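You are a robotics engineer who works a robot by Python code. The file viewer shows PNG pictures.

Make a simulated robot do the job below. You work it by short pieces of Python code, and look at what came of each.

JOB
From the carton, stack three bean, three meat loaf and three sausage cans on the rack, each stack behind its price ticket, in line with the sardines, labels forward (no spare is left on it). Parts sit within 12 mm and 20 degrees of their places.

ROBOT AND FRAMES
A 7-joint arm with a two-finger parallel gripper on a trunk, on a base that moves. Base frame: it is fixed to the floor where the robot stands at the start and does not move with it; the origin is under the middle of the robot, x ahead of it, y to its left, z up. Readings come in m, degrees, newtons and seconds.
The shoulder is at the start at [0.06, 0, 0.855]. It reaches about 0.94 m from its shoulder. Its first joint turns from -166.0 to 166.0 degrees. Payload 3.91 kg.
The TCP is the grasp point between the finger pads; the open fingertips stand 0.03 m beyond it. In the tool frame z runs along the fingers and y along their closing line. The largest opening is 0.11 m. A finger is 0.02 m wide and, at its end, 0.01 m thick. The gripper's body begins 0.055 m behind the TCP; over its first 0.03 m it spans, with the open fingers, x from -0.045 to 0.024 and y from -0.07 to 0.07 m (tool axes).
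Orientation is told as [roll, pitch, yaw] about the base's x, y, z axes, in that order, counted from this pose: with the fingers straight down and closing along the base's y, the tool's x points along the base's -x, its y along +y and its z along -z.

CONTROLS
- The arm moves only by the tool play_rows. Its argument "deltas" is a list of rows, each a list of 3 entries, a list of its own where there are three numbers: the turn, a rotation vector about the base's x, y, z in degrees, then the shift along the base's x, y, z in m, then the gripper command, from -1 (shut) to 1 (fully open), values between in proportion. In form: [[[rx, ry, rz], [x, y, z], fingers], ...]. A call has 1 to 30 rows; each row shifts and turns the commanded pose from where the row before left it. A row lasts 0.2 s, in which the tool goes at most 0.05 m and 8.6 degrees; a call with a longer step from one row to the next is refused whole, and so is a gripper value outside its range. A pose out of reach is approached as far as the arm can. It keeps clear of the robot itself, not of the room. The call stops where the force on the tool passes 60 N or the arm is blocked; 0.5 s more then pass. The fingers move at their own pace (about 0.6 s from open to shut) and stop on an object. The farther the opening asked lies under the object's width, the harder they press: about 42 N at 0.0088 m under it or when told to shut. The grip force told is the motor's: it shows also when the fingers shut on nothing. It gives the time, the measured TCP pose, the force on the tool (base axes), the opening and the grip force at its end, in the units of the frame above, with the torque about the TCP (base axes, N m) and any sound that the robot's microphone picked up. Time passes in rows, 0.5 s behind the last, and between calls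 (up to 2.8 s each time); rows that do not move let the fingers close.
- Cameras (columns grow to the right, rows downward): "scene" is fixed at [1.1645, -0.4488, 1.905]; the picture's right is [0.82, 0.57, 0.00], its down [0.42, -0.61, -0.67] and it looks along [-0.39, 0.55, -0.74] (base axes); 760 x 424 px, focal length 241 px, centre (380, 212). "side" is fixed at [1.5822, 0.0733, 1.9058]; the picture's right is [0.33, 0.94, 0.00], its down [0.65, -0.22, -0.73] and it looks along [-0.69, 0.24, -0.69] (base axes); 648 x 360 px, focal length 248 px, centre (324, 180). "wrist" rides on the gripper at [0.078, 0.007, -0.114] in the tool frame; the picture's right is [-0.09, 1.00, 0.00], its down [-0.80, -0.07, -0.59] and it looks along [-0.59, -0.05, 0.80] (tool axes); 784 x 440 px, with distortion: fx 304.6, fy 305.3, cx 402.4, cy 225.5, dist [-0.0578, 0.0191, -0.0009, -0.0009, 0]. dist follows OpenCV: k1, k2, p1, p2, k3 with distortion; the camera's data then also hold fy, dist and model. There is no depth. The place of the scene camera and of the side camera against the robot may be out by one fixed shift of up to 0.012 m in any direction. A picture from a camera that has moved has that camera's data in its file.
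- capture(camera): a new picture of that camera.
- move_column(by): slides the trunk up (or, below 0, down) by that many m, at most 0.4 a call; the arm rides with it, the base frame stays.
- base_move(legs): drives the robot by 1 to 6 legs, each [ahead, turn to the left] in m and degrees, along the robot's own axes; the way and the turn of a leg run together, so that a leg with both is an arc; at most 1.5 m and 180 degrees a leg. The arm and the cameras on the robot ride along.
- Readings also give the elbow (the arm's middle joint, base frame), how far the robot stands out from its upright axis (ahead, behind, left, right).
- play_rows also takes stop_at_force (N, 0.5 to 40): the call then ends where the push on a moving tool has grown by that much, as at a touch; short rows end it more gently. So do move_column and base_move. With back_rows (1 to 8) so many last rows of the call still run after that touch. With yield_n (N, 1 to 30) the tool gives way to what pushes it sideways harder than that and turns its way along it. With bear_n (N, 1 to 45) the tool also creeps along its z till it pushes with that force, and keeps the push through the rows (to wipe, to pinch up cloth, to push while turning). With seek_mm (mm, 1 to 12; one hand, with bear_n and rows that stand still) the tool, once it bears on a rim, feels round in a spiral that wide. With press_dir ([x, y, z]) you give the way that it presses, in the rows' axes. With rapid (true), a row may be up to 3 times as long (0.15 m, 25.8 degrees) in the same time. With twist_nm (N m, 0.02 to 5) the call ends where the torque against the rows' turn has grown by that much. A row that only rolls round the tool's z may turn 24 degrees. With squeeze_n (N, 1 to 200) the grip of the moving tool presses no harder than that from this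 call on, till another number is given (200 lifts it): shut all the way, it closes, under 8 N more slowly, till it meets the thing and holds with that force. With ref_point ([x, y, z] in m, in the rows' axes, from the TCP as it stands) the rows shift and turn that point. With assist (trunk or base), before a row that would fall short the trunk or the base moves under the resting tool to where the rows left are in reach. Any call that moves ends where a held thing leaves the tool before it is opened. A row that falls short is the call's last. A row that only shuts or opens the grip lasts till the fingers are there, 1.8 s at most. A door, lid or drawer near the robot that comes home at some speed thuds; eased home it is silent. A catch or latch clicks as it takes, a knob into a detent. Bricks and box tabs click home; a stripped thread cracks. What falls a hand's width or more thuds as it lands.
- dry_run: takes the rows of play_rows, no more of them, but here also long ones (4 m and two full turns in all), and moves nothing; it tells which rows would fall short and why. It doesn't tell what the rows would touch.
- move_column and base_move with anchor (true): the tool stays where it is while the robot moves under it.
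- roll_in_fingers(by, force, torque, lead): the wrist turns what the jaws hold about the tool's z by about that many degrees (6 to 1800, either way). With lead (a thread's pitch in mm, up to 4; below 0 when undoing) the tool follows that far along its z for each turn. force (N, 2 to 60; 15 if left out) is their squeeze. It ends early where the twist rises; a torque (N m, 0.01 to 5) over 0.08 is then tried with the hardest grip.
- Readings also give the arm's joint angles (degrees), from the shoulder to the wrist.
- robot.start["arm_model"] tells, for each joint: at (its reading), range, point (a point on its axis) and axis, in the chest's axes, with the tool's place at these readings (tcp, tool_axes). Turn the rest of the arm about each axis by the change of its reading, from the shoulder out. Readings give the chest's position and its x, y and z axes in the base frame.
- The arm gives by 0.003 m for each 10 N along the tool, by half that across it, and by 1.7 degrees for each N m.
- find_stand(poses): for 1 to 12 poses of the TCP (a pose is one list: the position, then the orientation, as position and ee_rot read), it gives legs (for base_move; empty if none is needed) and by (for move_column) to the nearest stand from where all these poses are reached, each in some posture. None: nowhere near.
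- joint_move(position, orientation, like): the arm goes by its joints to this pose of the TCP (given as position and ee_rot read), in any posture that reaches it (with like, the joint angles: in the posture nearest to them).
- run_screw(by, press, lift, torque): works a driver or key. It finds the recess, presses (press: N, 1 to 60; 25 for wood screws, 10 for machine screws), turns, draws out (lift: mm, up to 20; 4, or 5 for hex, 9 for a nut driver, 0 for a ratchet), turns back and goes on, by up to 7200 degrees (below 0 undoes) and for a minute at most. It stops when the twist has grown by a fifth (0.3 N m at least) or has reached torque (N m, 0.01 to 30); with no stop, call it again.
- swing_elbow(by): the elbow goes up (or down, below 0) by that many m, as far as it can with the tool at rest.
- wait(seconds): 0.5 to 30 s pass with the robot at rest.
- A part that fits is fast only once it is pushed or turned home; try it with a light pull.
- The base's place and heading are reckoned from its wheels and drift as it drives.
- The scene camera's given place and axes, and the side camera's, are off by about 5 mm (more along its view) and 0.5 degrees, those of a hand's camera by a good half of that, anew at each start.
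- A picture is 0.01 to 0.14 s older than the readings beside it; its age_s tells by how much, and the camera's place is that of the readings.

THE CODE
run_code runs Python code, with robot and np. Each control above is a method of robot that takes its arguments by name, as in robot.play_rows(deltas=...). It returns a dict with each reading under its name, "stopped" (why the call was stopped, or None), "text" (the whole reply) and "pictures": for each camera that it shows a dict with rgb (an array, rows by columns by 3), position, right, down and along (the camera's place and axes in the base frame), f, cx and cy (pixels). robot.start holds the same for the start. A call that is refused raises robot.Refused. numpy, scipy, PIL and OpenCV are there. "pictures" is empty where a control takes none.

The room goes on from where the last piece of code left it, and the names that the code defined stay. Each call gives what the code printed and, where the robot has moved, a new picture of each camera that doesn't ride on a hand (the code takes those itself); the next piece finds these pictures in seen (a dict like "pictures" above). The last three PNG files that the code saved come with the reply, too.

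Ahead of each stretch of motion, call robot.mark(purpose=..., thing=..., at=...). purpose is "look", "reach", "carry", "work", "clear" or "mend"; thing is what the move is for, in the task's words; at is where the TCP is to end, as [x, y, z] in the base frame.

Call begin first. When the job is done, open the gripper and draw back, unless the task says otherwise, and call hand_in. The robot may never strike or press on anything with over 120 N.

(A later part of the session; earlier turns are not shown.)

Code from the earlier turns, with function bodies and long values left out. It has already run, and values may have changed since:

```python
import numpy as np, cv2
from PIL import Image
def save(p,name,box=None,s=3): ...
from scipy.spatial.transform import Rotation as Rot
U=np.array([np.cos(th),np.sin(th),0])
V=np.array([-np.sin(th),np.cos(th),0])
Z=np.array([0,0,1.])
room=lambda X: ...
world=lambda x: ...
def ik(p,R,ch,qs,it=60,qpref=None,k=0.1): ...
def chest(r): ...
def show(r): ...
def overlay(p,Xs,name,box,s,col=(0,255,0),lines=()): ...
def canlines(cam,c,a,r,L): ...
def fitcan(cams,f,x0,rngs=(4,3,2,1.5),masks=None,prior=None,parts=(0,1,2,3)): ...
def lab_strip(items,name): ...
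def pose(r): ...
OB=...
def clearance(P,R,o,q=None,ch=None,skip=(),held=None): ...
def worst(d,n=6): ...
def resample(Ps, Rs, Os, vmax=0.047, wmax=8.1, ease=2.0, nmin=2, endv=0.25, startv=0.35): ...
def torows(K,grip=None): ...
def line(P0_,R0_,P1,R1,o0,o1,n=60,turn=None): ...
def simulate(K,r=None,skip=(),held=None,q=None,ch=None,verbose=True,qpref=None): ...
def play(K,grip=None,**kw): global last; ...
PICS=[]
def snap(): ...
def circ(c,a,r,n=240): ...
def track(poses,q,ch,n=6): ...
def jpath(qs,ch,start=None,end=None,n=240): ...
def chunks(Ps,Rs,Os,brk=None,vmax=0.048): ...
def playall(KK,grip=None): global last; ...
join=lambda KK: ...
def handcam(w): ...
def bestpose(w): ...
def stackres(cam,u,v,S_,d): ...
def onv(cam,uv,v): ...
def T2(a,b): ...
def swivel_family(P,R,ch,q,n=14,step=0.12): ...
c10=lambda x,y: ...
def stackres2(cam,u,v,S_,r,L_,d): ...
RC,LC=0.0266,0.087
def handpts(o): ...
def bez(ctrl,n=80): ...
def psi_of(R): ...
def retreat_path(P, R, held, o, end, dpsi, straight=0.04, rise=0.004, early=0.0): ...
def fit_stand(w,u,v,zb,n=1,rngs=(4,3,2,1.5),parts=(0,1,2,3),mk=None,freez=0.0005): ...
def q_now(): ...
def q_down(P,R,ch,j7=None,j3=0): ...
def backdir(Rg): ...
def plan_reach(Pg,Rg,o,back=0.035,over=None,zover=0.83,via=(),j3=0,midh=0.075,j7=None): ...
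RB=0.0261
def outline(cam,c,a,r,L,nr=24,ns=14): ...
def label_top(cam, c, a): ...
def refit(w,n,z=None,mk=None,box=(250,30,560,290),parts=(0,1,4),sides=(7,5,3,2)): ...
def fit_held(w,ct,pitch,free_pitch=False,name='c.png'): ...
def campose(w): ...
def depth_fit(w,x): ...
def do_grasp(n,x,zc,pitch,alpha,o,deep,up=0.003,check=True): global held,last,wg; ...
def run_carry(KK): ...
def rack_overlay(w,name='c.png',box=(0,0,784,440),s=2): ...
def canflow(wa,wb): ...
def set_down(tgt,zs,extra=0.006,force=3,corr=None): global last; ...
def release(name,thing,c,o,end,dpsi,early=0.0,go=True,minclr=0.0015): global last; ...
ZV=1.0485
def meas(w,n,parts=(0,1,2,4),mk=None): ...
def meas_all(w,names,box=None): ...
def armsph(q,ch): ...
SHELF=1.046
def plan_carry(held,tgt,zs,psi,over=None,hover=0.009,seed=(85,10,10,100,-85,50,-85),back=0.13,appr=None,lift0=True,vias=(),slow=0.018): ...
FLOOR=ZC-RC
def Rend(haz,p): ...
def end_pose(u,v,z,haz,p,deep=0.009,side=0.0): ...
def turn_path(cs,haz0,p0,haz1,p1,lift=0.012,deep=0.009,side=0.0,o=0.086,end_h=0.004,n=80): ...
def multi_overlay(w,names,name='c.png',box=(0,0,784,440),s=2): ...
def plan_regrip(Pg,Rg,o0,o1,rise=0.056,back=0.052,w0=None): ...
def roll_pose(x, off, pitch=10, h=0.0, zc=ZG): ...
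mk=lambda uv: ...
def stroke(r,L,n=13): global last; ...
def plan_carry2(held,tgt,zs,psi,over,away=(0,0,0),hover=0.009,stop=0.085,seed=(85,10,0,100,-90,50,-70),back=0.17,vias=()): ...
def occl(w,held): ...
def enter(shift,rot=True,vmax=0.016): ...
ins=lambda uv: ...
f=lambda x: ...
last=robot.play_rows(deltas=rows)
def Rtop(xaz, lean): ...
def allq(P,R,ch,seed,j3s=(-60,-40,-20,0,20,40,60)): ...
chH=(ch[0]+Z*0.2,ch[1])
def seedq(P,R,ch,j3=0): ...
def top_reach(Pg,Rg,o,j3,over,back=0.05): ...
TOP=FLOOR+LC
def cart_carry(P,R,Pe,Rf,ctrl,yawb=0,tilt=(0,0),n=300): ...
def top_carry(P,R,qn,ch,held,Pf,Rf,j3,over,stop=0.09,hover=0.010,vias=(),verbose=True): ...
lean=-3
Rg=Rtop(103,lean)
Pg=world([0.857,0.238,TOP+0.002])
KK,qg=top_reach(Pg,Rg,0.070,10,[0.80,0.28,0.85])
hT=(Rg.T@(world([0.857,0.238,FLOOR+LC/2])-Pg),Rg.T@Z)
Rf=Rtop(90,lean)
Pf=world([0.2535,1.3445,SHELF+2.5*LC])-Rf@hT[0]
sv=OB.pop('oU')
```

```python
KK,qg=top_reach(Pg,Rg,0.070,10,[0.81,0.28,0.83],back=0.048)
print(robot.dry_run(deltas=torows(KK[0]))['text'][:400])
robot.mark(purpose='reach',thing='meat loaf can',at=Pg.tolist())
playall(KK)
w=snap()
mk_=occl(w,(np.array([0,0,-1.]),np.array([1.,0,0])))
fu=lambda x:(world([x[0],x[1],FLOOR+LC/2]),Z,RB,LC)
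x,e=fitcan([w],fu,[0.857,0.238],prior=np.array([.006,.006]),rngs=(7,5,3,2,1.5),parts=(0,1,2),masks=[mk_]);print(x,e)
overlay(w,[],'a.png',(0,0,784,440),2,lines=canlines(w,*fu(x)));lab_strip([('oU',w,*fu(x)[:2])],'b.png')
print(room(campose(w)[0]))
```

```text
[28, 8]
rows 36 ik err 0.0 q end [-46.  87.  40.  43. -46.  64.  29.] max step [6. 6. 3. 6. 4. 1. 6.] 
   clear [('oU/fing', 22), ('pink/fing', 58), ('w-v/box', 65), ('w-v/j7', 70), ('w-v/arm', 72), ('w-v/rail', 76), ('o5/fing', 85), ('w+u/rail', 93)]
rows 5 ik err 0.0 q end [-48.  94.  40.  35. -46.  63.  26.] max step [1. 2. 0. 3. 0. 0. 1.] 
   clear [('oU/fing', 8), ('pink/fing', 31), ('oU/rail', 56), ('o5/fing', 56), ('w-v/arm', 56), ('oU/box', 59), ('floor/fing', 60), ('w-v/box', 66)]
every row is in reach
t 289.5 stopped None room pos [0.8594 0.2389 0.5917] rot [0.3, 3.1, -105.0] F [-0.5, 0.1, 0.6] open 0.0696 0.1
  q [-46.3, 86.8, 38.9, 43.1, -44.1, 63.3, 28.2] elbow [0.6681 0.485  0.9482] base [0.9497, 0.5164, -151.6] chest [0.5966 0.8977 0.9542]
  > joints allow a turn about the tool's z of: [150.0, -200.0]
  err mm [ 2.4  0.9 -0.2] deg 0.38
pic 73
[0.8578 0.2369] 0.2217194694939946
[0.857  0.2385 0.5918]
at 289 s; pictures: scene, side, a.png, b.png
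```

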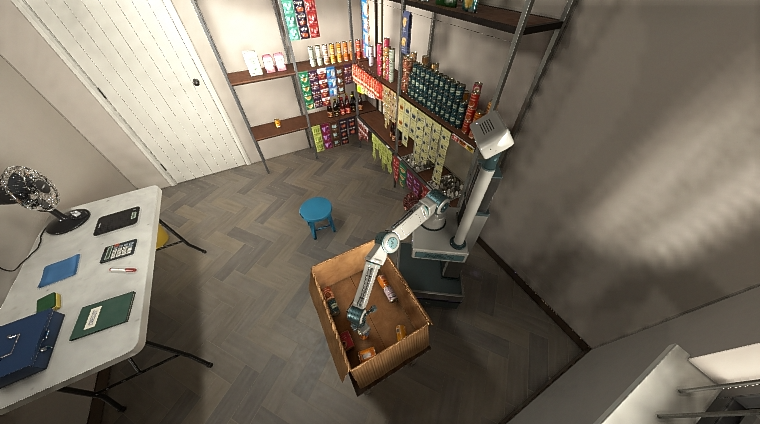

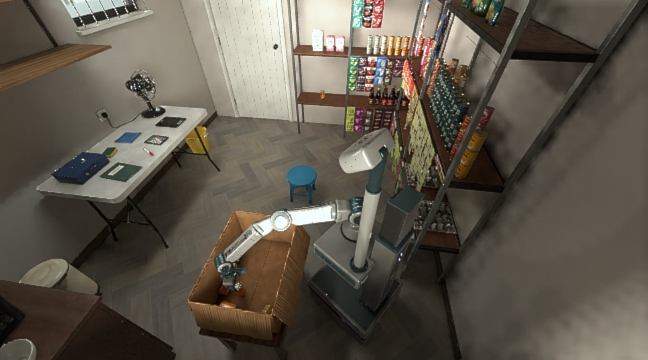

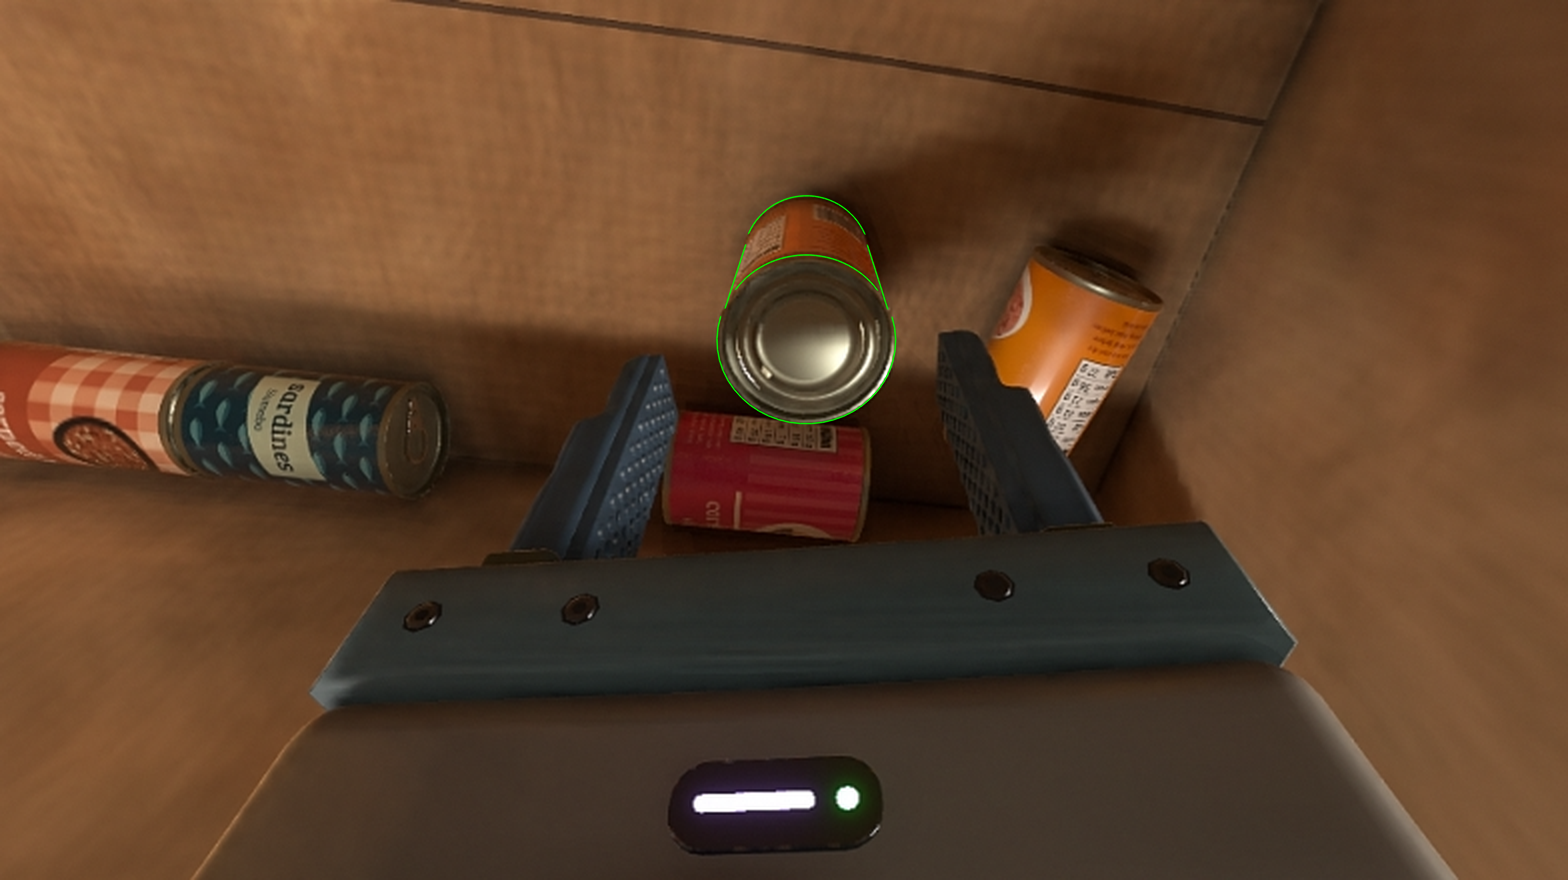

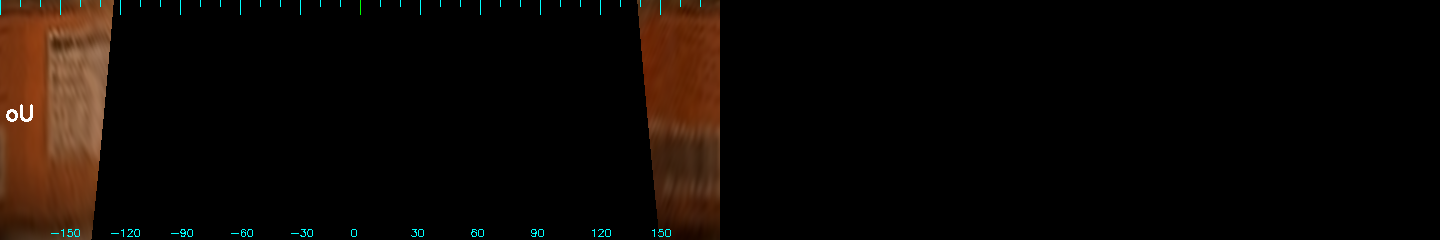

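```python
y,e=fitcan([w],lambda y:(world([y[0],y[1],y[2]]),Z,RB,LC),[*x,FLOOR+LC/2],prior=np.array([.004,.004,.004]),rngs=(2,1.5,1.5),parts=(0,1,2),masks=[mk_]);print('free z',y,e,FLOOR+LC/2)
cU=world([0.8577,0.2376,FLOOR+LC/2]);OB['oU']=('c',room(cU),Z,RC,LC)
Pg=cU+Z*(LC/2+0.001)+world([0,0,0]);Pg=Pg-Rg[:,2]*[1,1,0]*0.014
P,R=campose(w);K=resample(*line(P,R,Pg,Rg,0.07,0.07),vmax=0.018);simulate(K)
last=robot.play_rows(deltas=torows(K));show(last)
assert not last['stopped'] and np.linalg.norm(last['ft_force'])<5
last=robot.play_rows(deltas=[[[0,0,0],[0,0,0],-1]]);show(last)
wg=snap();P,R=campose(wg);print(room(P),room(Pg))
y,e=fitcan([wg],lambda y:(world([y[0],y[1],y[2]]),Z,RB,LC),room(cU),prior=np.array([.004,.004,.003]),rngs=(4,3,2,1.5,1.5),parts=(0,1,2),masks=[lambda uv:uv[:,1]<255]);print('in grip',y,e)
held=(R.T@(world(y)-P),R.T@Z);print(held)
overlay(wg,[],'a.png',(250,40,560,300),4,lines=canlines(wg,world(y),Z,RB,LC));lab_strip([('oU',wg,world(y),Z)],'b.png')
```

```text
free z [0.8579 0.2365 0.4975] 0.24979087447212164 0.49839999999999995
rows 5 ik err 0.0 q end [-49.  94.  39.  35. -44.  63.  25.] max step [1. 2. 0. 3. 0. 0. 1.] 
   clear [('oU/fing', 8), ('pink/fing', 29), ('oU/rail', 55), ('o5/fing', 55), ('w-v/arm', 55), ('oU/box', 58), ('floor/fing', 59), ('w-v/box', 65)]
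t 290.8 stopped None room pos [0.8598 0.2376 0.5449] rot [-0.1, 3.0, -104.5] F [0.7, 0.3, 0.0] open 0.0696 0.0
  q [-48.9, 93.4, 37.9, 35.2, -43.9, 62.6, 25.3] elbow [0.6834 0.492  0.9009] base [0.9496, 0.5163, -151.6] chest [0.5966 0.8977 0.9542]
  > joints allow a turn about the tool's z of: [150.0, -200.0]
t 291.8 stopped None room pos [0.8602 0.2375 0.5447] rot [-0.2, 3.0, -104.5] F [-0.3, 0.2, 0.9] open 0.0519 41.8
  q [-49.1, 93.6, 38.0, 34.7, -43.8, 62.8, 25.1] elbow [0.6829 0.4917 0.9034] base [0.9497, 0.5164, -151.6] chest [0.5966 0.8977 0.9543]
  > mean force: [0.29, 0.86, 0.54]
  > joints allow a turn about the tool's z of: [150.0, -200.0]
pic 74
[0.8581 0.2376 0.5447] [0.8579 0.2369 0.5429]
in grip [0.8578 0.2361 0.4975] 0.2917260269035592
(array([-0.0039, -0.0005,  0.047 ]), array([ 0.0517, -0.0027, -0.9987]))
at 292 s; pictures: scene, side, a.png, b.png
```

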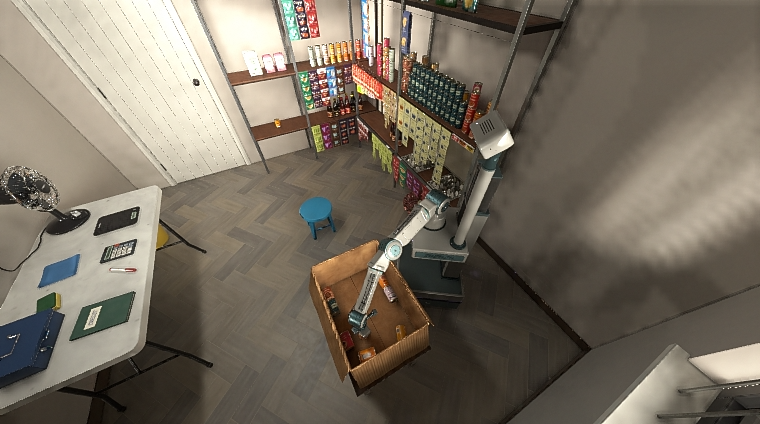

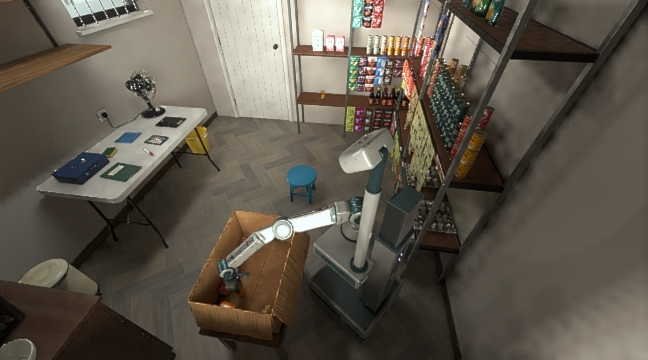

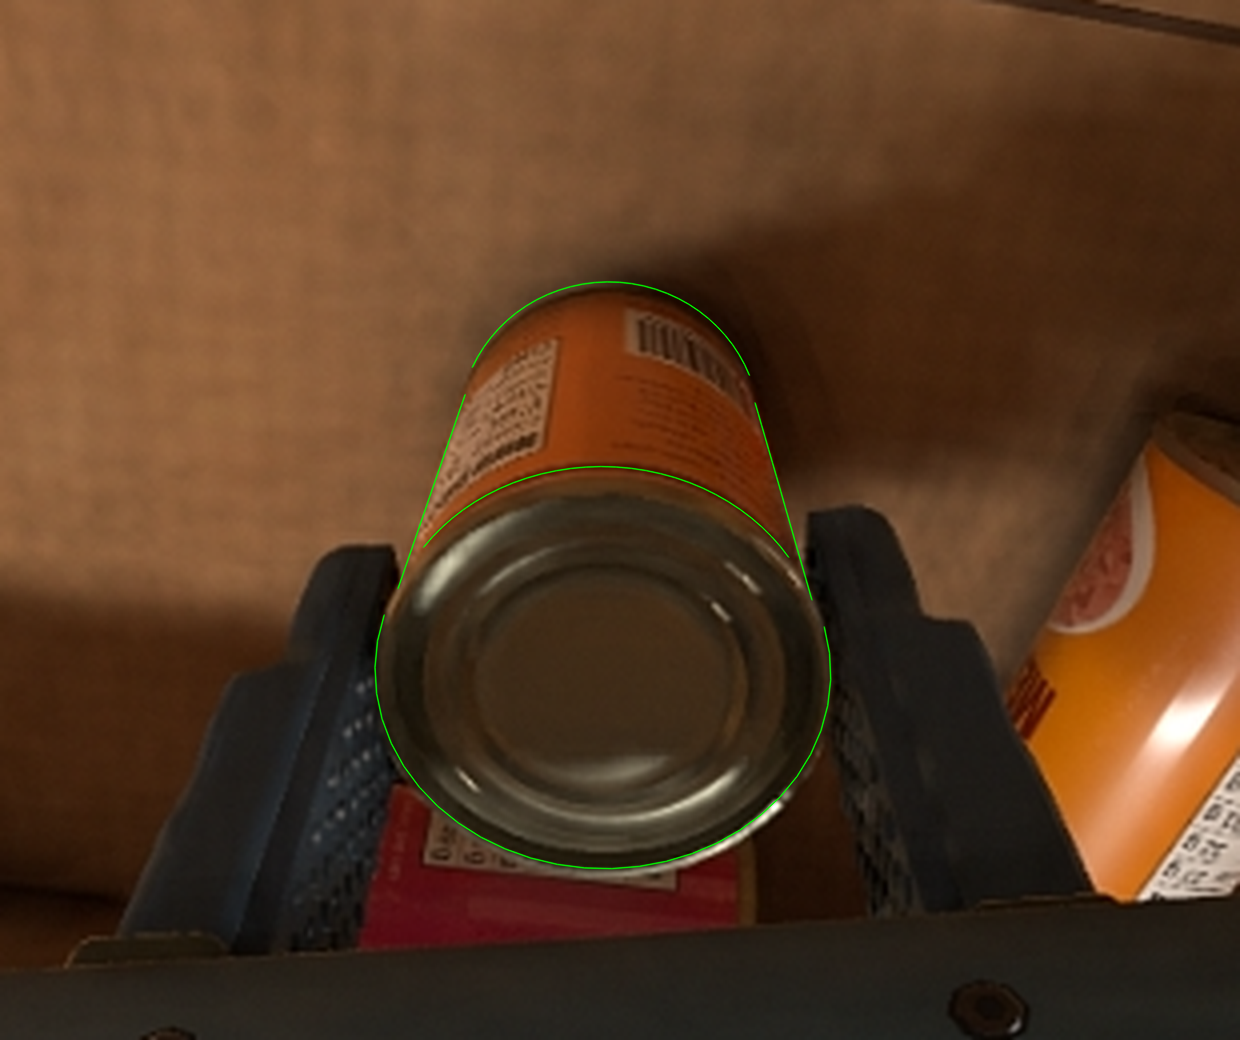

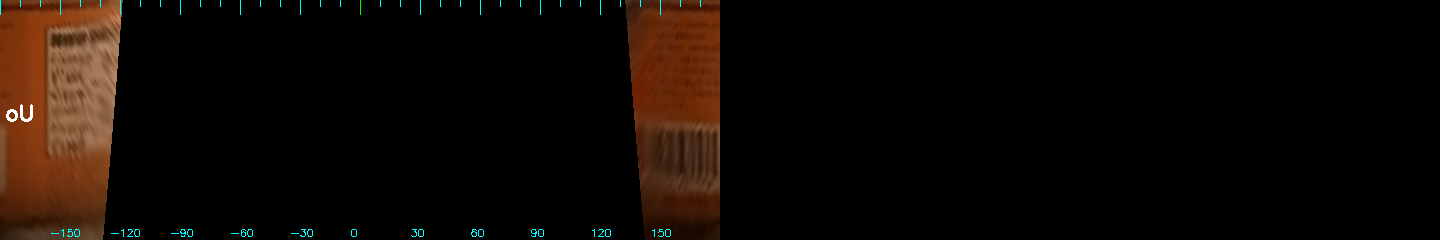

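```python
del OB['oU']
held=(np.array([-0.0039,0,0.0465]),np.array([0.052,0,-0.9986]))
Rg_=bestpose(wg)[1];xg=room(Rg_[:,0]);print('hand azimuth at grasp',np.degrees(np.arctan2(xg[1],xg[0])))
Rf=Rtop(90,-3);tgt=(0.2537,1.3443);zs=SHELF+2*LC;Pf=world([*tgt,zs+LC/2])-Rf@held[0]
robot.mark(purpose='carry',thing='meat loaf can',at=Pf.tolist())
last=robot.move_column(by=0.2);show(last);print(last['text'])
w=snap();print(canflow(wg,w));save(w,'a.png',(250,40,560,300),3)
P,R=pose(last)
for j3 in (-35,-45):
    KK,Q=top_carry(P,R,q_now(),chest(last),held,Pf,Rf,j3,[0.81,0.28,0.88])
print(robot.dry_run(deltas=torows(KK[0],-1))['text'][:400])
```

```text
hand azimuth at grasp 103.29673794807515
t 294.9 stopped None room pos [0.8589 0.2387 0.7442] rot [-0.1, 3.0, -104.5] F [-0.1, 0.4, -1.8] open 0.0519 42.0
  q [-48.3, 93.9, 40.8, 35.1, -47.0, 63.4, 26.0] elbow [0.6838 0.4903 1.0983] base [0.9496, 0.5164, -151.6] chest [0.5959 0.8994 1.153 ]
time: 294.9
position: [0.8711, -0.1894, 0.7442]
ee_rot: [-0.1, 3.0, -104.5]
ft_force: [-0.1, 0.4, -1.8]
moment: [-0.01, 0.0, 0.01]
opening: 0.0519
gripper_force: 42.0
joint angles: [-48.3, 93.9, 40.8, 35.1, -47.0, 63.4, 26.0]
elbow: [0.8335, 0.1148, 1.0983]
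trunk travel left (down, up): [-0.599, 0.011]
robot x, y, heading: [0.9496, 0.5164, -151.6]
stands out: [0.462, 0.257, 0.647, 0.258]
chest position: [0.9466, 0.5177, 1.153]
chest axes: [[-0.8805, -0.474, -0.0001], [0.474, -0.8805, -0.0003], [0.0001, -0.0003, 1.0]]
pic 75
[(0.25, 0.0, 0.67), (0.0, 0.0, 0.91)]
rows 37 ik err 0.0 q end [  93.   18.  -21.   75.    5.   86. -147.] max step [ 6.  7.  5. 11.  3.  2. 11.] 
   clear [('wire/arm', 36), ('O2/can', 39), ('upper/arm', 42), ('post/rail', 57), ('R3/fing', 59), ('post/arm', 60), ('Y3/fing', 61), ('R3/can', 63)]
[20, 17] [  93.   18.  -21.   75.    5.   86. -147.] [ 103.   32.  -21.   54.   10.   93. -154.] [('post/arm', 23), ('upper/arm', 47), ('wire/arm', 47)]
rows 37 ik err 0.0 q end [  92.   19.  -23.   75.    5.   86. -147.] max step [ 6.  7.  5. 11.  4.  2. 12.] 
   clear [('wire/arm', 36), ('O2/can', 39), ('upper/arm', 42), ('post/rail', 57), ('R3/fing', 59), ('post/arm', 61), ('Y3/fing', 61), ('R3/can', 63)]
[20, 17] [  92.   19.  -23.   75.    5.   86. -147.] [ 102.   33.  -23.   54.   11.   93. -154.] [('post/arm', 24), ('upper/arm', 47), ('wire/arm', 47)]
every row is in reach
at 295 s; pictures: scene, side, a.png
```

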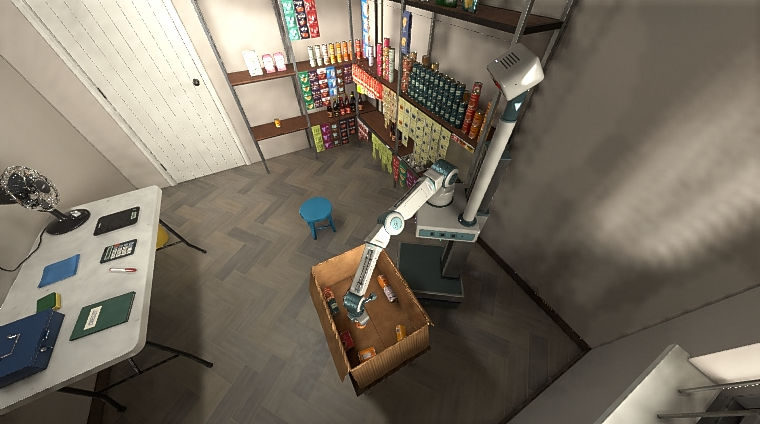

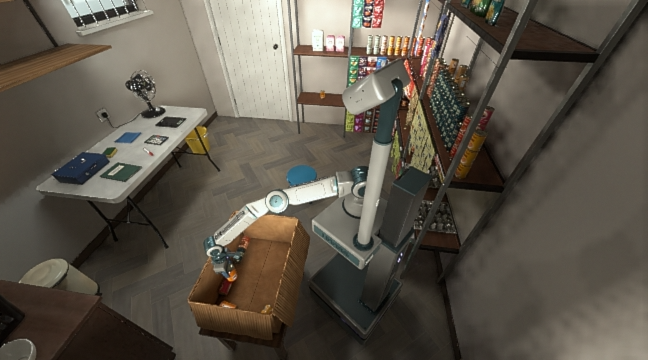

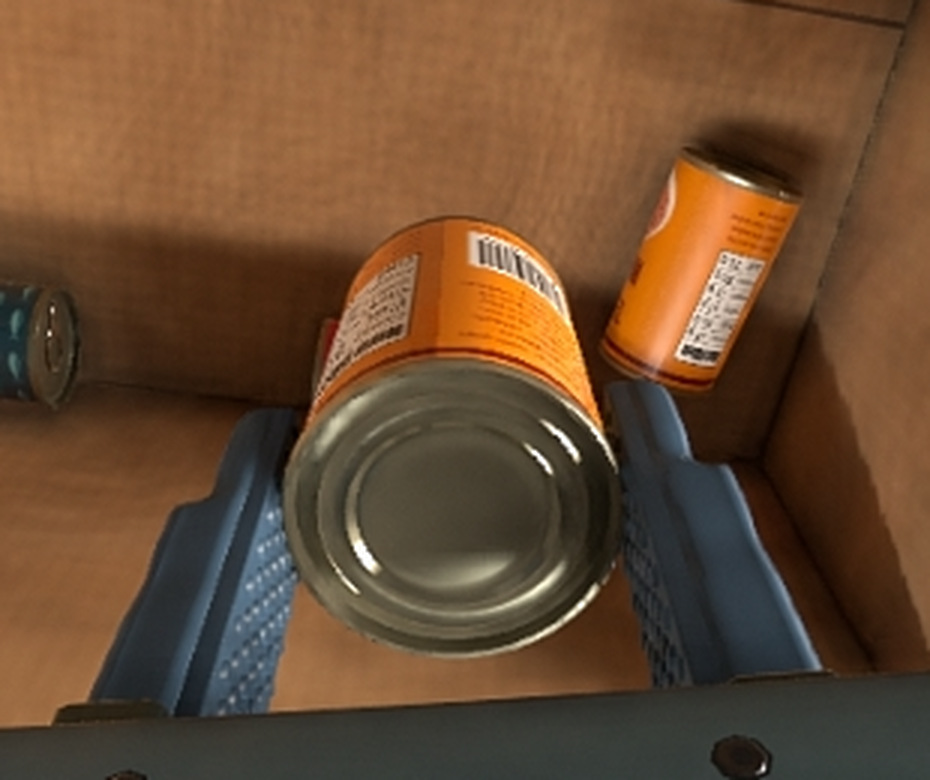

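```python
wg2=w
play(KK[0],-1);assert not last['stopped']
w=snap();print(canflow(wg2,w))
Q=simulate(KK[1],held=held)
q_=q_now();W=9
for k in KK[1]:
    q_,e=ik(k[0],k[1],chest(last),q_,it=30);W=min(W,min(v for kk,v in clearance(k[0],k[1],0.052,q_,chest(last),held=held).items()))
dr_=robot.dry_run(deltas=torows(KK[1],-1))['text'];print(W,dr_[:300])
assert W>0.03 and 'every row is in reach' in dr_ and np.linalg.norm(pose(last)[0]-KK[0][-1][0])<0.006
play(KK[1],-1);assert not last['stopped']
w=snap();print(canflow(wg2,w));rack_overlay(w)
for f_ in (campose,bestpose):
    P,R=f_(w);print('can',room(P+R@held[0]),'axis',room(R@held[1]),'y',room(R[:,1]))
P,R=pose(last);simulate(resample(*line(P,R,Pf+Z*0.01,Rf,0.052,0.052),vmax=0.015),held=held);
```

```text
t 299.4 stopped None room pos [0.2998 0.6346 1.1361] rot [-16.1, 24.4, -115.3] F [0.0, -0.8, -1.9] open 0.0519 42.6
  q [27.2, 6.5, 28.1, 127.5, -34.6, 62.4, -18.1] elbow [0.5041 0.7987 1.5299] base [0.9496, 0.5163, -151.6] chest [0.5959 0.8991 1.1542]
  > joints allow a turn about the tool's z of: [190.0, -190.0]
  err mm [ 1.5 -0.6  0.6] deg 0.49
pic 76
[(-0.5, -0.75, 0.58), (0.0, 0.0, 0.59)]
rows 17 ik err 0.0 q end [  89.   19.  -27.   75.    7.   86. -149.] max step [ 5.  4.  5.  6.  3.  2. 11.] 
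   clear [('wire/arm', 36), ('O2/can', 39), ('upper/arm', 42), ('post/rail', 57), ('R3/fing', 59), ('Y3/fing', 61), ('post/arm', 61), ('R3/can', 63)]
0.035622182096889624 every row is in reach
t 303.0 stopped None room pos [0.2563 1.2556 1.3236] rot [0.0, 2.9, -118.2] F [-0.5, -0.3, -1.8] open 0.0519 42.2
  q [90.0, 18.7, -25.5, 74.8, 6.5, 85.7, -148.1] elbow [0.4454 0.948  1.5043] base [0.9497, 0.5163, -151.6] chest [0.5954 0.8998 1.153 ]
  > joints allow a turn about the tool's z of: [360.0, -30.0]
  err mm [ 2.6 -0.2 -0.5] deg 0.41
pic 77
[(-4.25, -1.25, 0.27), (0.25, -8.0, 0.27)]
can [0.2544 1.2554 1.2773] axis [-0.0013 -0.0007  1.    ] y [ 1.     -0.006   0.0013]
can [0.2553 1.2547 1.2771] axis [-0.0007  0.0003  1.    ] y [ 1.     -0.0065  0.0007]
rows 9 ik err 0.0 q end [ 101.   33.  -25.   54.   12.   93. -155.] max step [2. 2. 0. 3. 1. 1. 1.] 
   clear [('Y3/fing', 9), ('O2/can', 11), ('R3/fing', 12), ('Y3/can', 18), ('R3/can', 21), ('R2/can', 22), ('Y2/can', 22), ('post/arm', 26)]
at 303 s; pictures: scene, side, c.png
```

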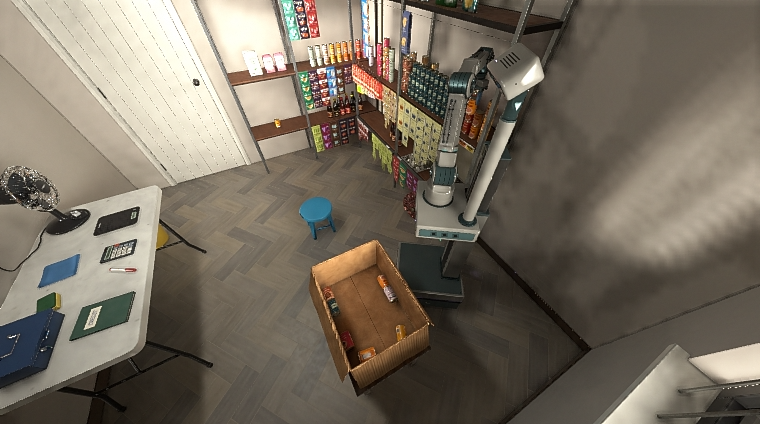

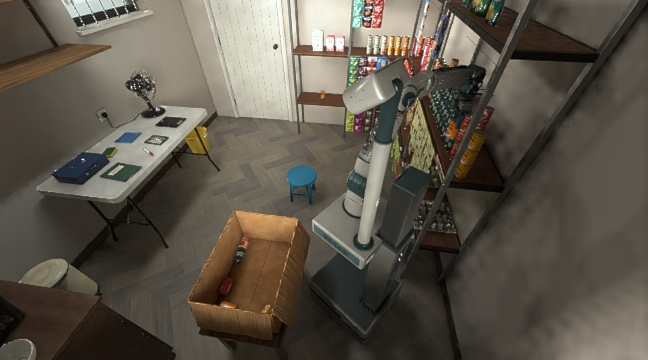

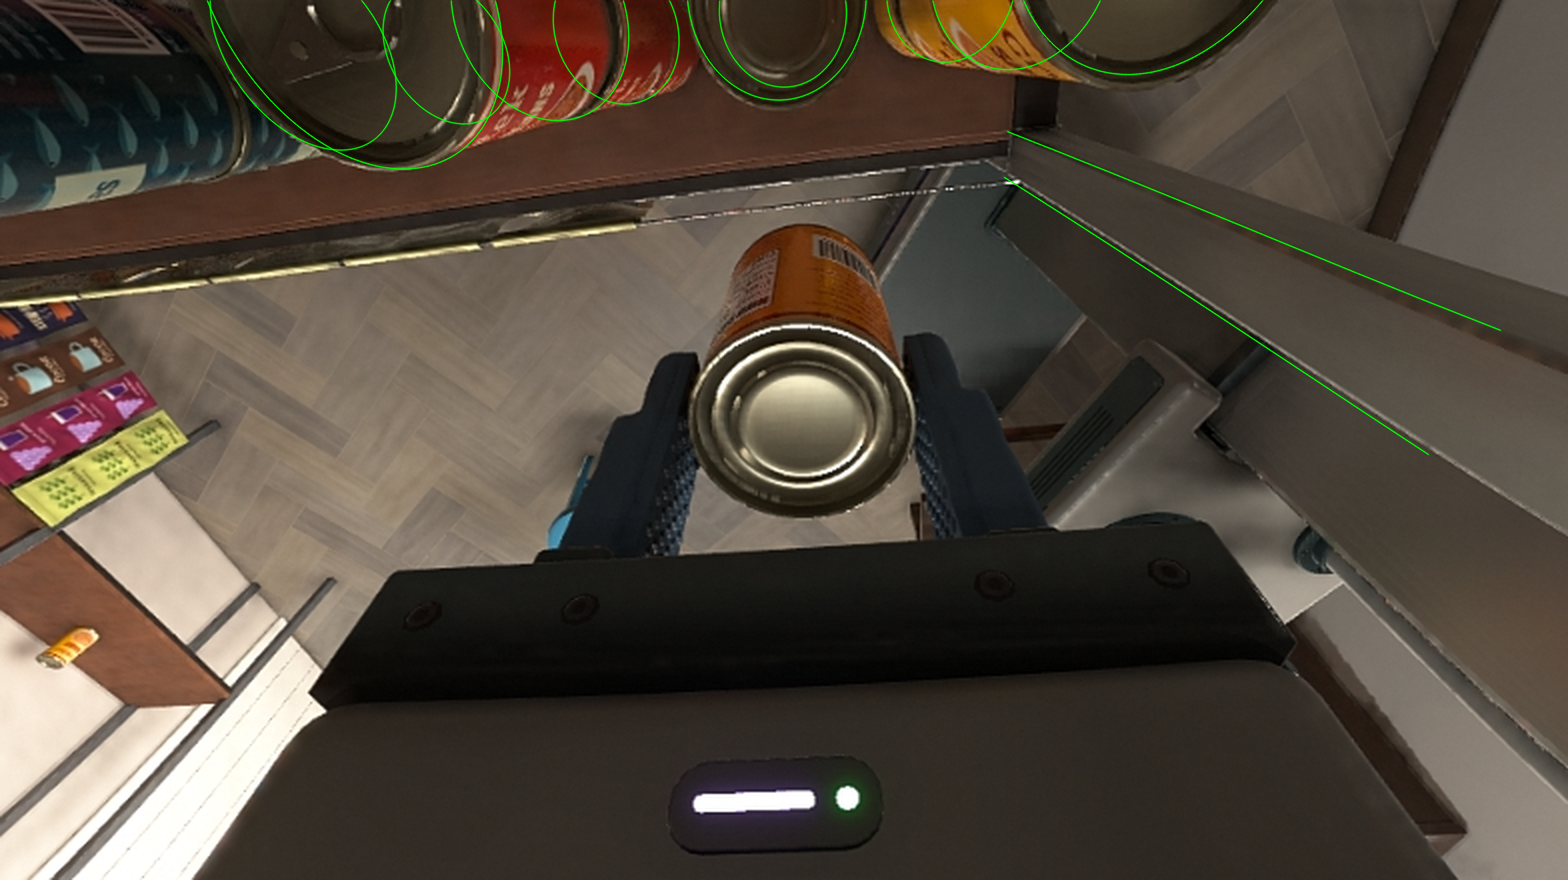

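```python
def inhand(w):
    hc=handcam(w)
    def g(x):
        return x[:3],np.array([np.sin(np.radians(x[3])),0,-np.cos(np.radians(x[3]))]),RB,LC
    x,e=fitcan([hc],g,[*held[0],3.0],prior=np.array([.003,.002,.003,2]),rngs=(3,2,1.5,1.5),parts=(0,1,2),masks=[lambda uv:uv[:,1]<262]);print('in hand',x,round(e,2));return x
for w_ in (wg,wg2,PICS[76],w): inhand(w_)
a=np.array(Image.fromarray(wg2['rgb']).crop((330,100,480,270)).resize((600,680),Image.LANCZOS));b=np.array(Image.fromarray(w['rgb']).crop((330,100,480,270)).resize((600,680),Image.LANCZOS))
Image.fromarray(np.hstack([a,b])).save('b.png')
overlay(w,[],'a.png',(90,0,660,110),2.7,lines=[circ(world([*c_,ZV+LC*k]),Z,RC) for c_,k in (((0.2542,1.3418),2),((0.1797,1.3430),3),((0.3250,1.3448),3))])
from PIL import ImageEnhance
im=Image.open('a.png');im=Image.fromarray((255*(np.array(im)/255.)**0.6).astype(np.uint8));im.save('a.png')
```

```text
in hand [-0.004  -0.0005  0.0467  3.6836] 0.27
in hand [-0.0038 -0.0005  0.0467  3.2084] 0.25
in hand [-0.004  -0.0005  0.0466  3.8538] 0.33
in hand [-0.0044 -0.0005  0.0465  2.5694] 0.3
at 303 s; pictures: b.png, a.png
```

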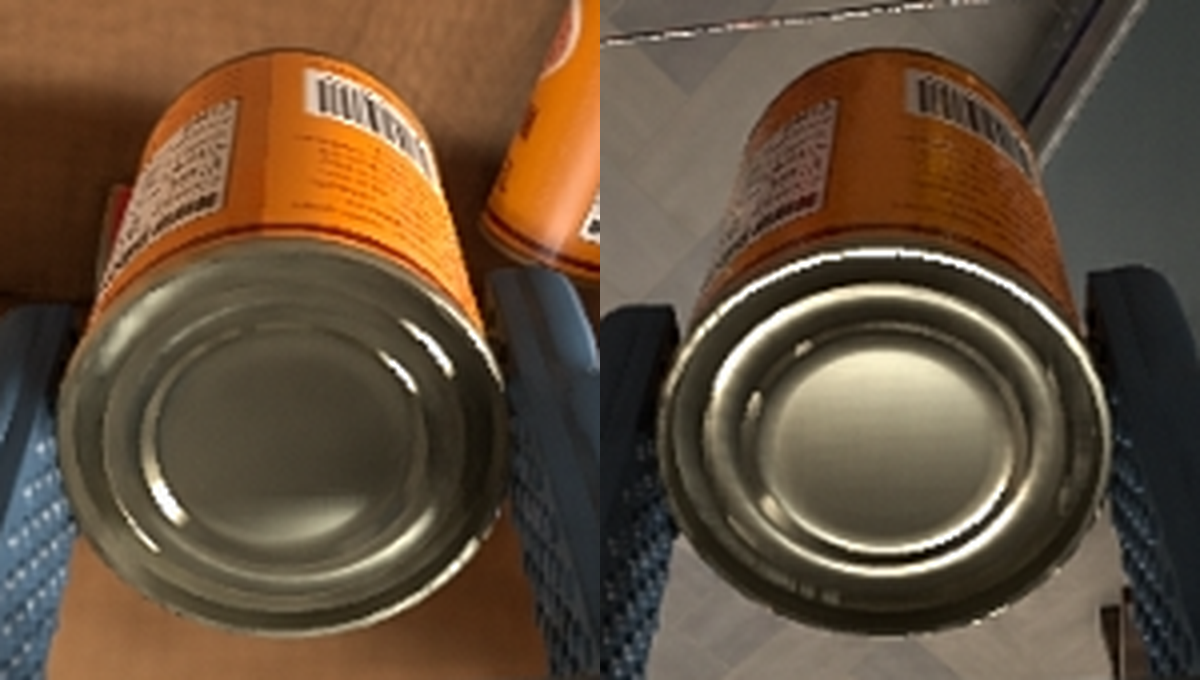

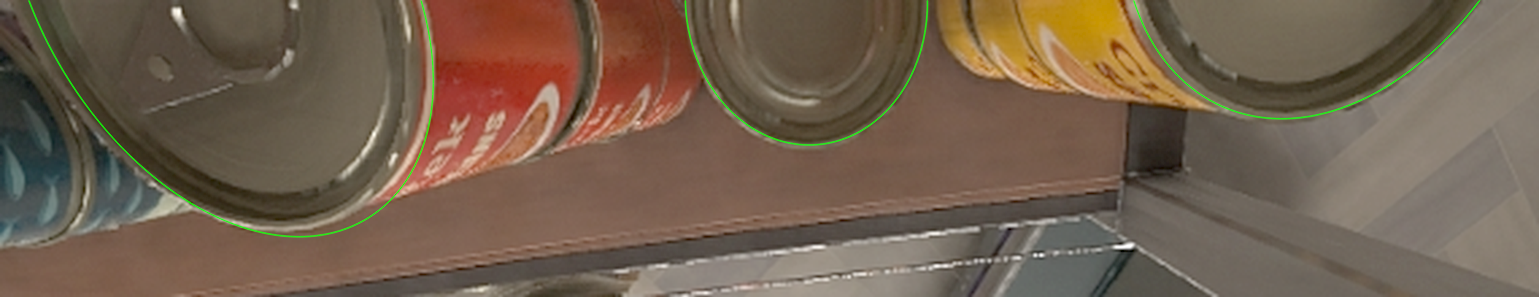

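```python
held=(np.array([-0.0041,0,0.0465]),np.array([0.052,0,-0.9986]))
w=enter([-0.0003,0.0868,-0.004],rot=False)
inhand(w)
mk_=occl(w,held)
cs={n:meas(w,n,mk=mk_,parts=(0,1,2)) for n in ('O1','O2','R3','Y3')}
overlay(w,[],'a.png',(100,0,700,300),2.6,lines=[l for c_ in cs.values() for l in canlines(w,c_,Z,RB,LC)])
im=Image.open('a.png');im=Image.fromarray((255*(np.array(im)/255.)**0.7).astype(np.uint8));im.save('a.png')
```

```text
rows 8 ik err 0.0 q end [ 100.   32.  -26.   56.   12.   92. -155.] max step [2. 2. 0. 4. 1. 1. 1.] 
   clear [('Y3/fing', 7), ('O2/can', 10), ('R3/fing', 14), ('Y3/can', 16), ('Y2/can', 20), ('R3/can', 23), ('R2/can', 23), ('post/arm', 26)]
t 305.1 stopped None room pos [0.2548 1.3423 1.3199] rot [0.0, 2.9, -118.2] F [0.1, 0.0, -1.6] open 0.0519 42.0
  q [100.4, 32.0, -25.2, 55.3, 11.9, 92.4, -154.5] elbow [0.4099 1.02   1.4603] base [0.9496, 0.5163, -151.6] chest [0.5953 0.8998 1.153 ]
  > joints allow a turn about the tool's z of: [350.0, -20.0]
  err mm [-1.2 -0.1  0.3] deg 0.0
pic 78
[(0.75, 3.0, 0.34), (2.25, 1.0, 0.32)]
campose can [0.252  1.3397 1.2745] axis [ 0.0011 -0.0002  1.    ] z [-0.0006  0.0522 -0.9986]
bestpose can [0.2534 1.3401 1.2739] axis [0.0005 0.0006 1.    ] z [-0.0001  0.0514 -0.9987]
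in hand [-0.0044 -0.0005  0.0465  2.5896] 0.25
O1 [0.2529 1.3385] 0.3
O2 [0.2532 1.3405] 0.12
R3 [0.1768 1.3425] 0.31
Y3 [0.3241 1.3471] 0.3
at 305 s; pictures: scene, side, a.png
```

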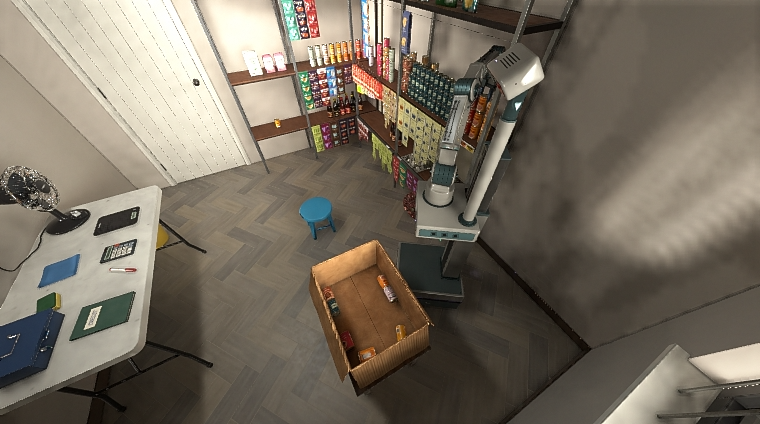

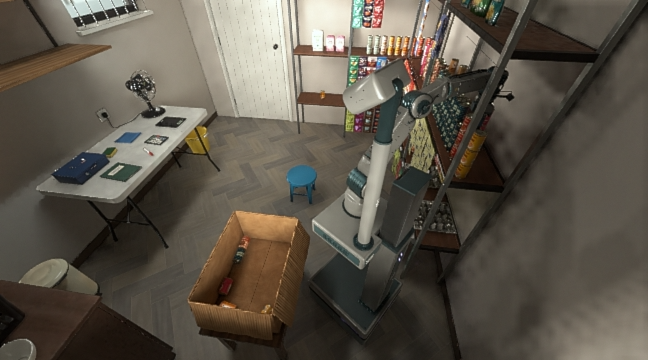

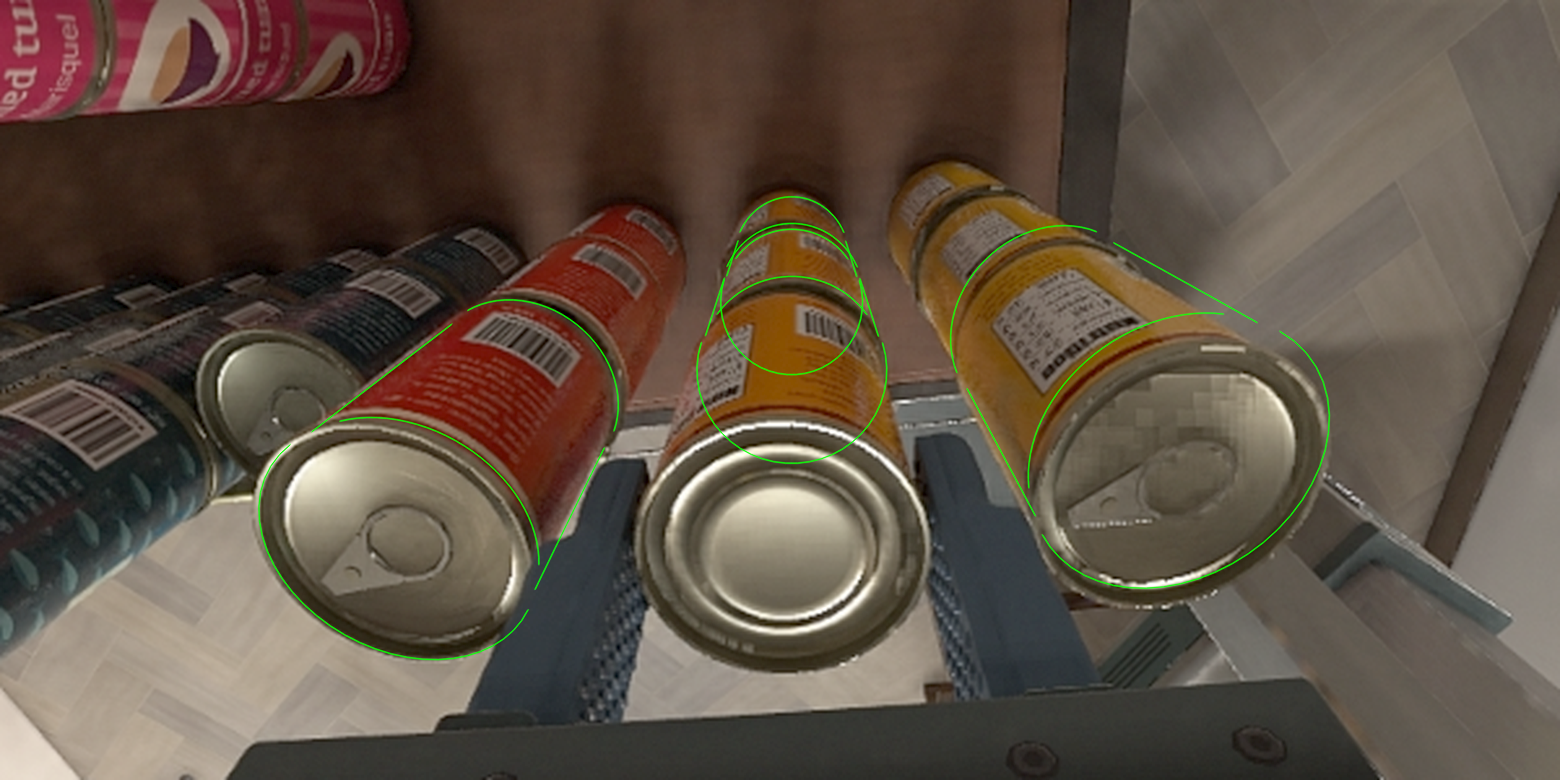

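```python
c=set_down(tgt,zs,corr=(0.0012,0.0013))
w=PICS[-1];inhand(w);mk_=occl(w,held)
cs={n:meas(w,n,mk=mk_,parts=(0,1,2)) for n in ('O2','R3')}
P,R=campose(w);print('can',room(P+R@held[0]))
overlay(w,[],'a.png',(100,0,700,300),2.6)
im=Image.open('a.png');im=Image.fromarray((255*(np.array(im)/255.)**0.7).astype(np.uint8));im.save('a.png')
OB['O3']=('c',np.array(c),Z,RC,LC)
P,R=pose(last)
Ps=bez([P,P-V*0.06+Z*0.012,P-V*0.13+Z*0.02,P-V*0.25-U*0.025+Z*0.015],120)
dd=np.r_[0,np.cumsum(np.linalg.norm(np.diff(Ps,axis=0),axis=1))]
K=resample(Ps,[R]*120,np.interp(dd,[0.11,0.17],[0.060,0.085]),vmax=np.interp(dd,[0.03,0.1],[0.016,0.04]));Q=simulate(K)
print([room(k[0]).round(3).tolist()+[round(k[2],3)] for k in K])
```

```text
correct [1.2 1.3 0. ] height 0.010376844723844814
t 306.6 stopped stopped in row 5: the force on the tool changed by as much as was asked; the commanded pose now lies on the row's line, as far along as the tool got room pos [0.2553 1.343  1.3132] rot [-0.1, 3.0, -118.3] F [0.4, 0.0, -2.7] open 0.0519 42.0
  q [100.5, 32.0, -25.1, 56.5, 11.8, 91.2, -154.7] elbow [0.4109 1.0195 1.4544] base [0.9497, 0.5163, -151.6] chest [0.5954 0.8996 1.1529]
  > joints allow a turn about the tool's z of: [350.0, -20.0]
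  > stopped in row 5: the force on the tool changed by as much as was asked; the commanded pose now lies on the row's line, as far along as the tool got
pic 79
can centre [0.2544 1.3416 1.2666] bottom 1.2231 axis [0.0015 0.0003 1.    ] [(0.75, 3.0, 0.34), (2.25, 1.0, 0.32)] [-0.01, 0.02, -0.01]
in hand [-0.0044 -0.0005  0.0465  2.4797] 0.24
O2 [0.2532 1.3406] 0.11
R3 [0.1802 1.3445] 0.35
can [0.2535 1.3418 1.2667]
rows 11 ik err 0.0 q end [  73.    2.  -19.   94.   -2.   82. -125.] max step [4. 4. 2. 6. 2. 1. 6.] 
   clear [('O3/fing', 2), ('Y3/fing', 4), ('R3/fing', 9), ('post/arm', 26), ('wire/arm', 35), ('upper/arm', 42), ('post/rail', 56), ('O3/rail', 57)]
[[0.255, 1.343, 1.313, np.float64(0.06)], [0.255, 1.338, 1.314, np.float64(0.06)], [0.255, 1.328, 1.316, np.float64(0.06)], [0.255, 1.313, 1.319, np.float64(0.06)], [0.255, 1.295, 1.321, np.float64(0.06)], [0.254, 1.27, 1.324, np.float64(0.06)], [0.252, 1.236, 1.327, np.float64(0.06)], [0.248, 1.199, 1.329, np.float64(0.075)], [0.243, 1.162, 1.33, np.float64(0.085)], [0.237, 1.125, 1.329, np.float64(0.085)], [0.232, 1.102, 1.329, np.float64(0.085)], [0.23, 1.093, 1.328, np.float64(0.085)]]
at 307 s; pictures: scene, side, a.png
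```

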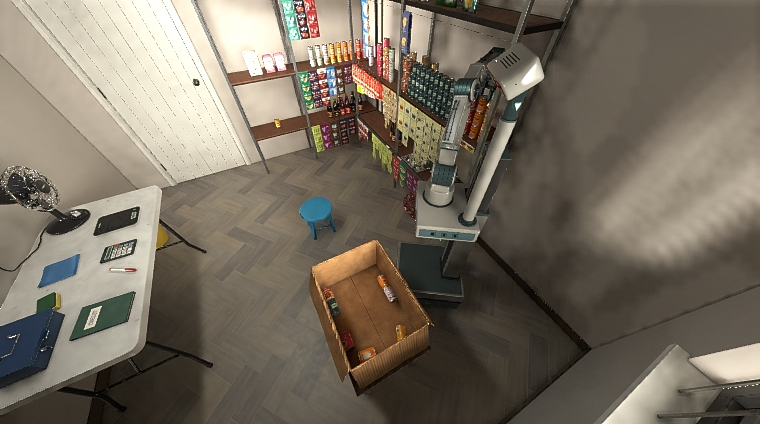

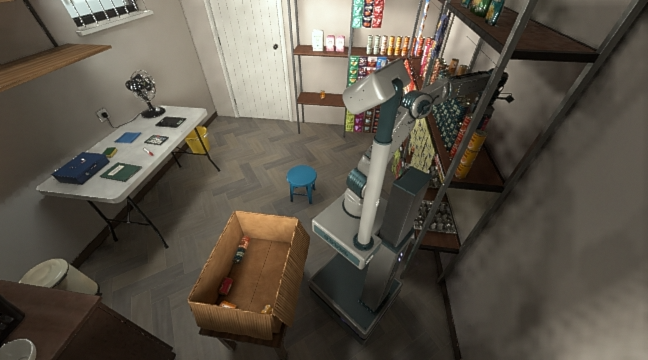

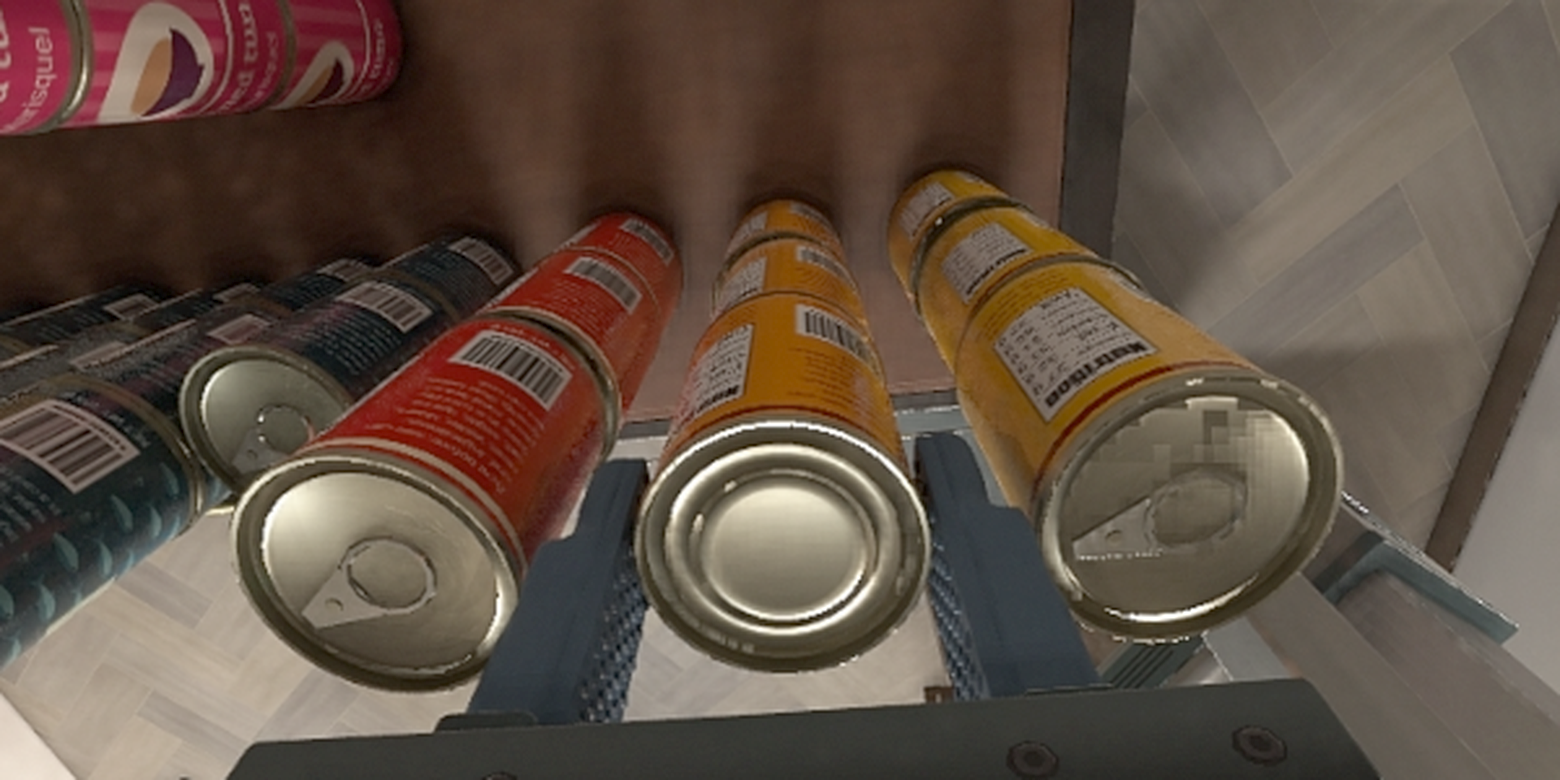

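```python
P,R=campose(w);ch_top=room(P+R@(held[0]+held[1]*LC/2));print('held top',ch_top)
res={}
for n,c0 in (('R3',(0.1790,1.3425)),('Y3',(0.3240,1.3440)),('O3',(0.2530,1.3415))):
    y,e=fitcan([w],lambda y:(world([y[0],y[1],y[2]]),Z,RB,LC),[*c0,1.266],prior=np.array([.004,.004,.004]),rngs=(4,3,2,1.5,1.5),parts=(0,1,2),masks=[(lambda uv:uv[:,1]<268) if n=='O3' else mk_]);print(n,y,round(e,2));res[n]=y
overlay(w,[],'a.png',(170,60,640,290),3.3,lines=[l for y in res.values() for l in canlines(w,world(y),Z,RB,LC)])
im=Image.open('a.png');im=Image.fromarray((255*(np.array(im)/255.)**0.7).astype(np.uint8));im.save('a.png')
```

```text
held top [0.2536 1.3419 1.3102]
R3 [0.1793 1.343  1.2687] 0.33
Y3 [0.3242 1.3433 1.2665] 0.28
O3 [0.2531 1.3413 1.2666] 0.29
at 307 s; pictures: a.png
```

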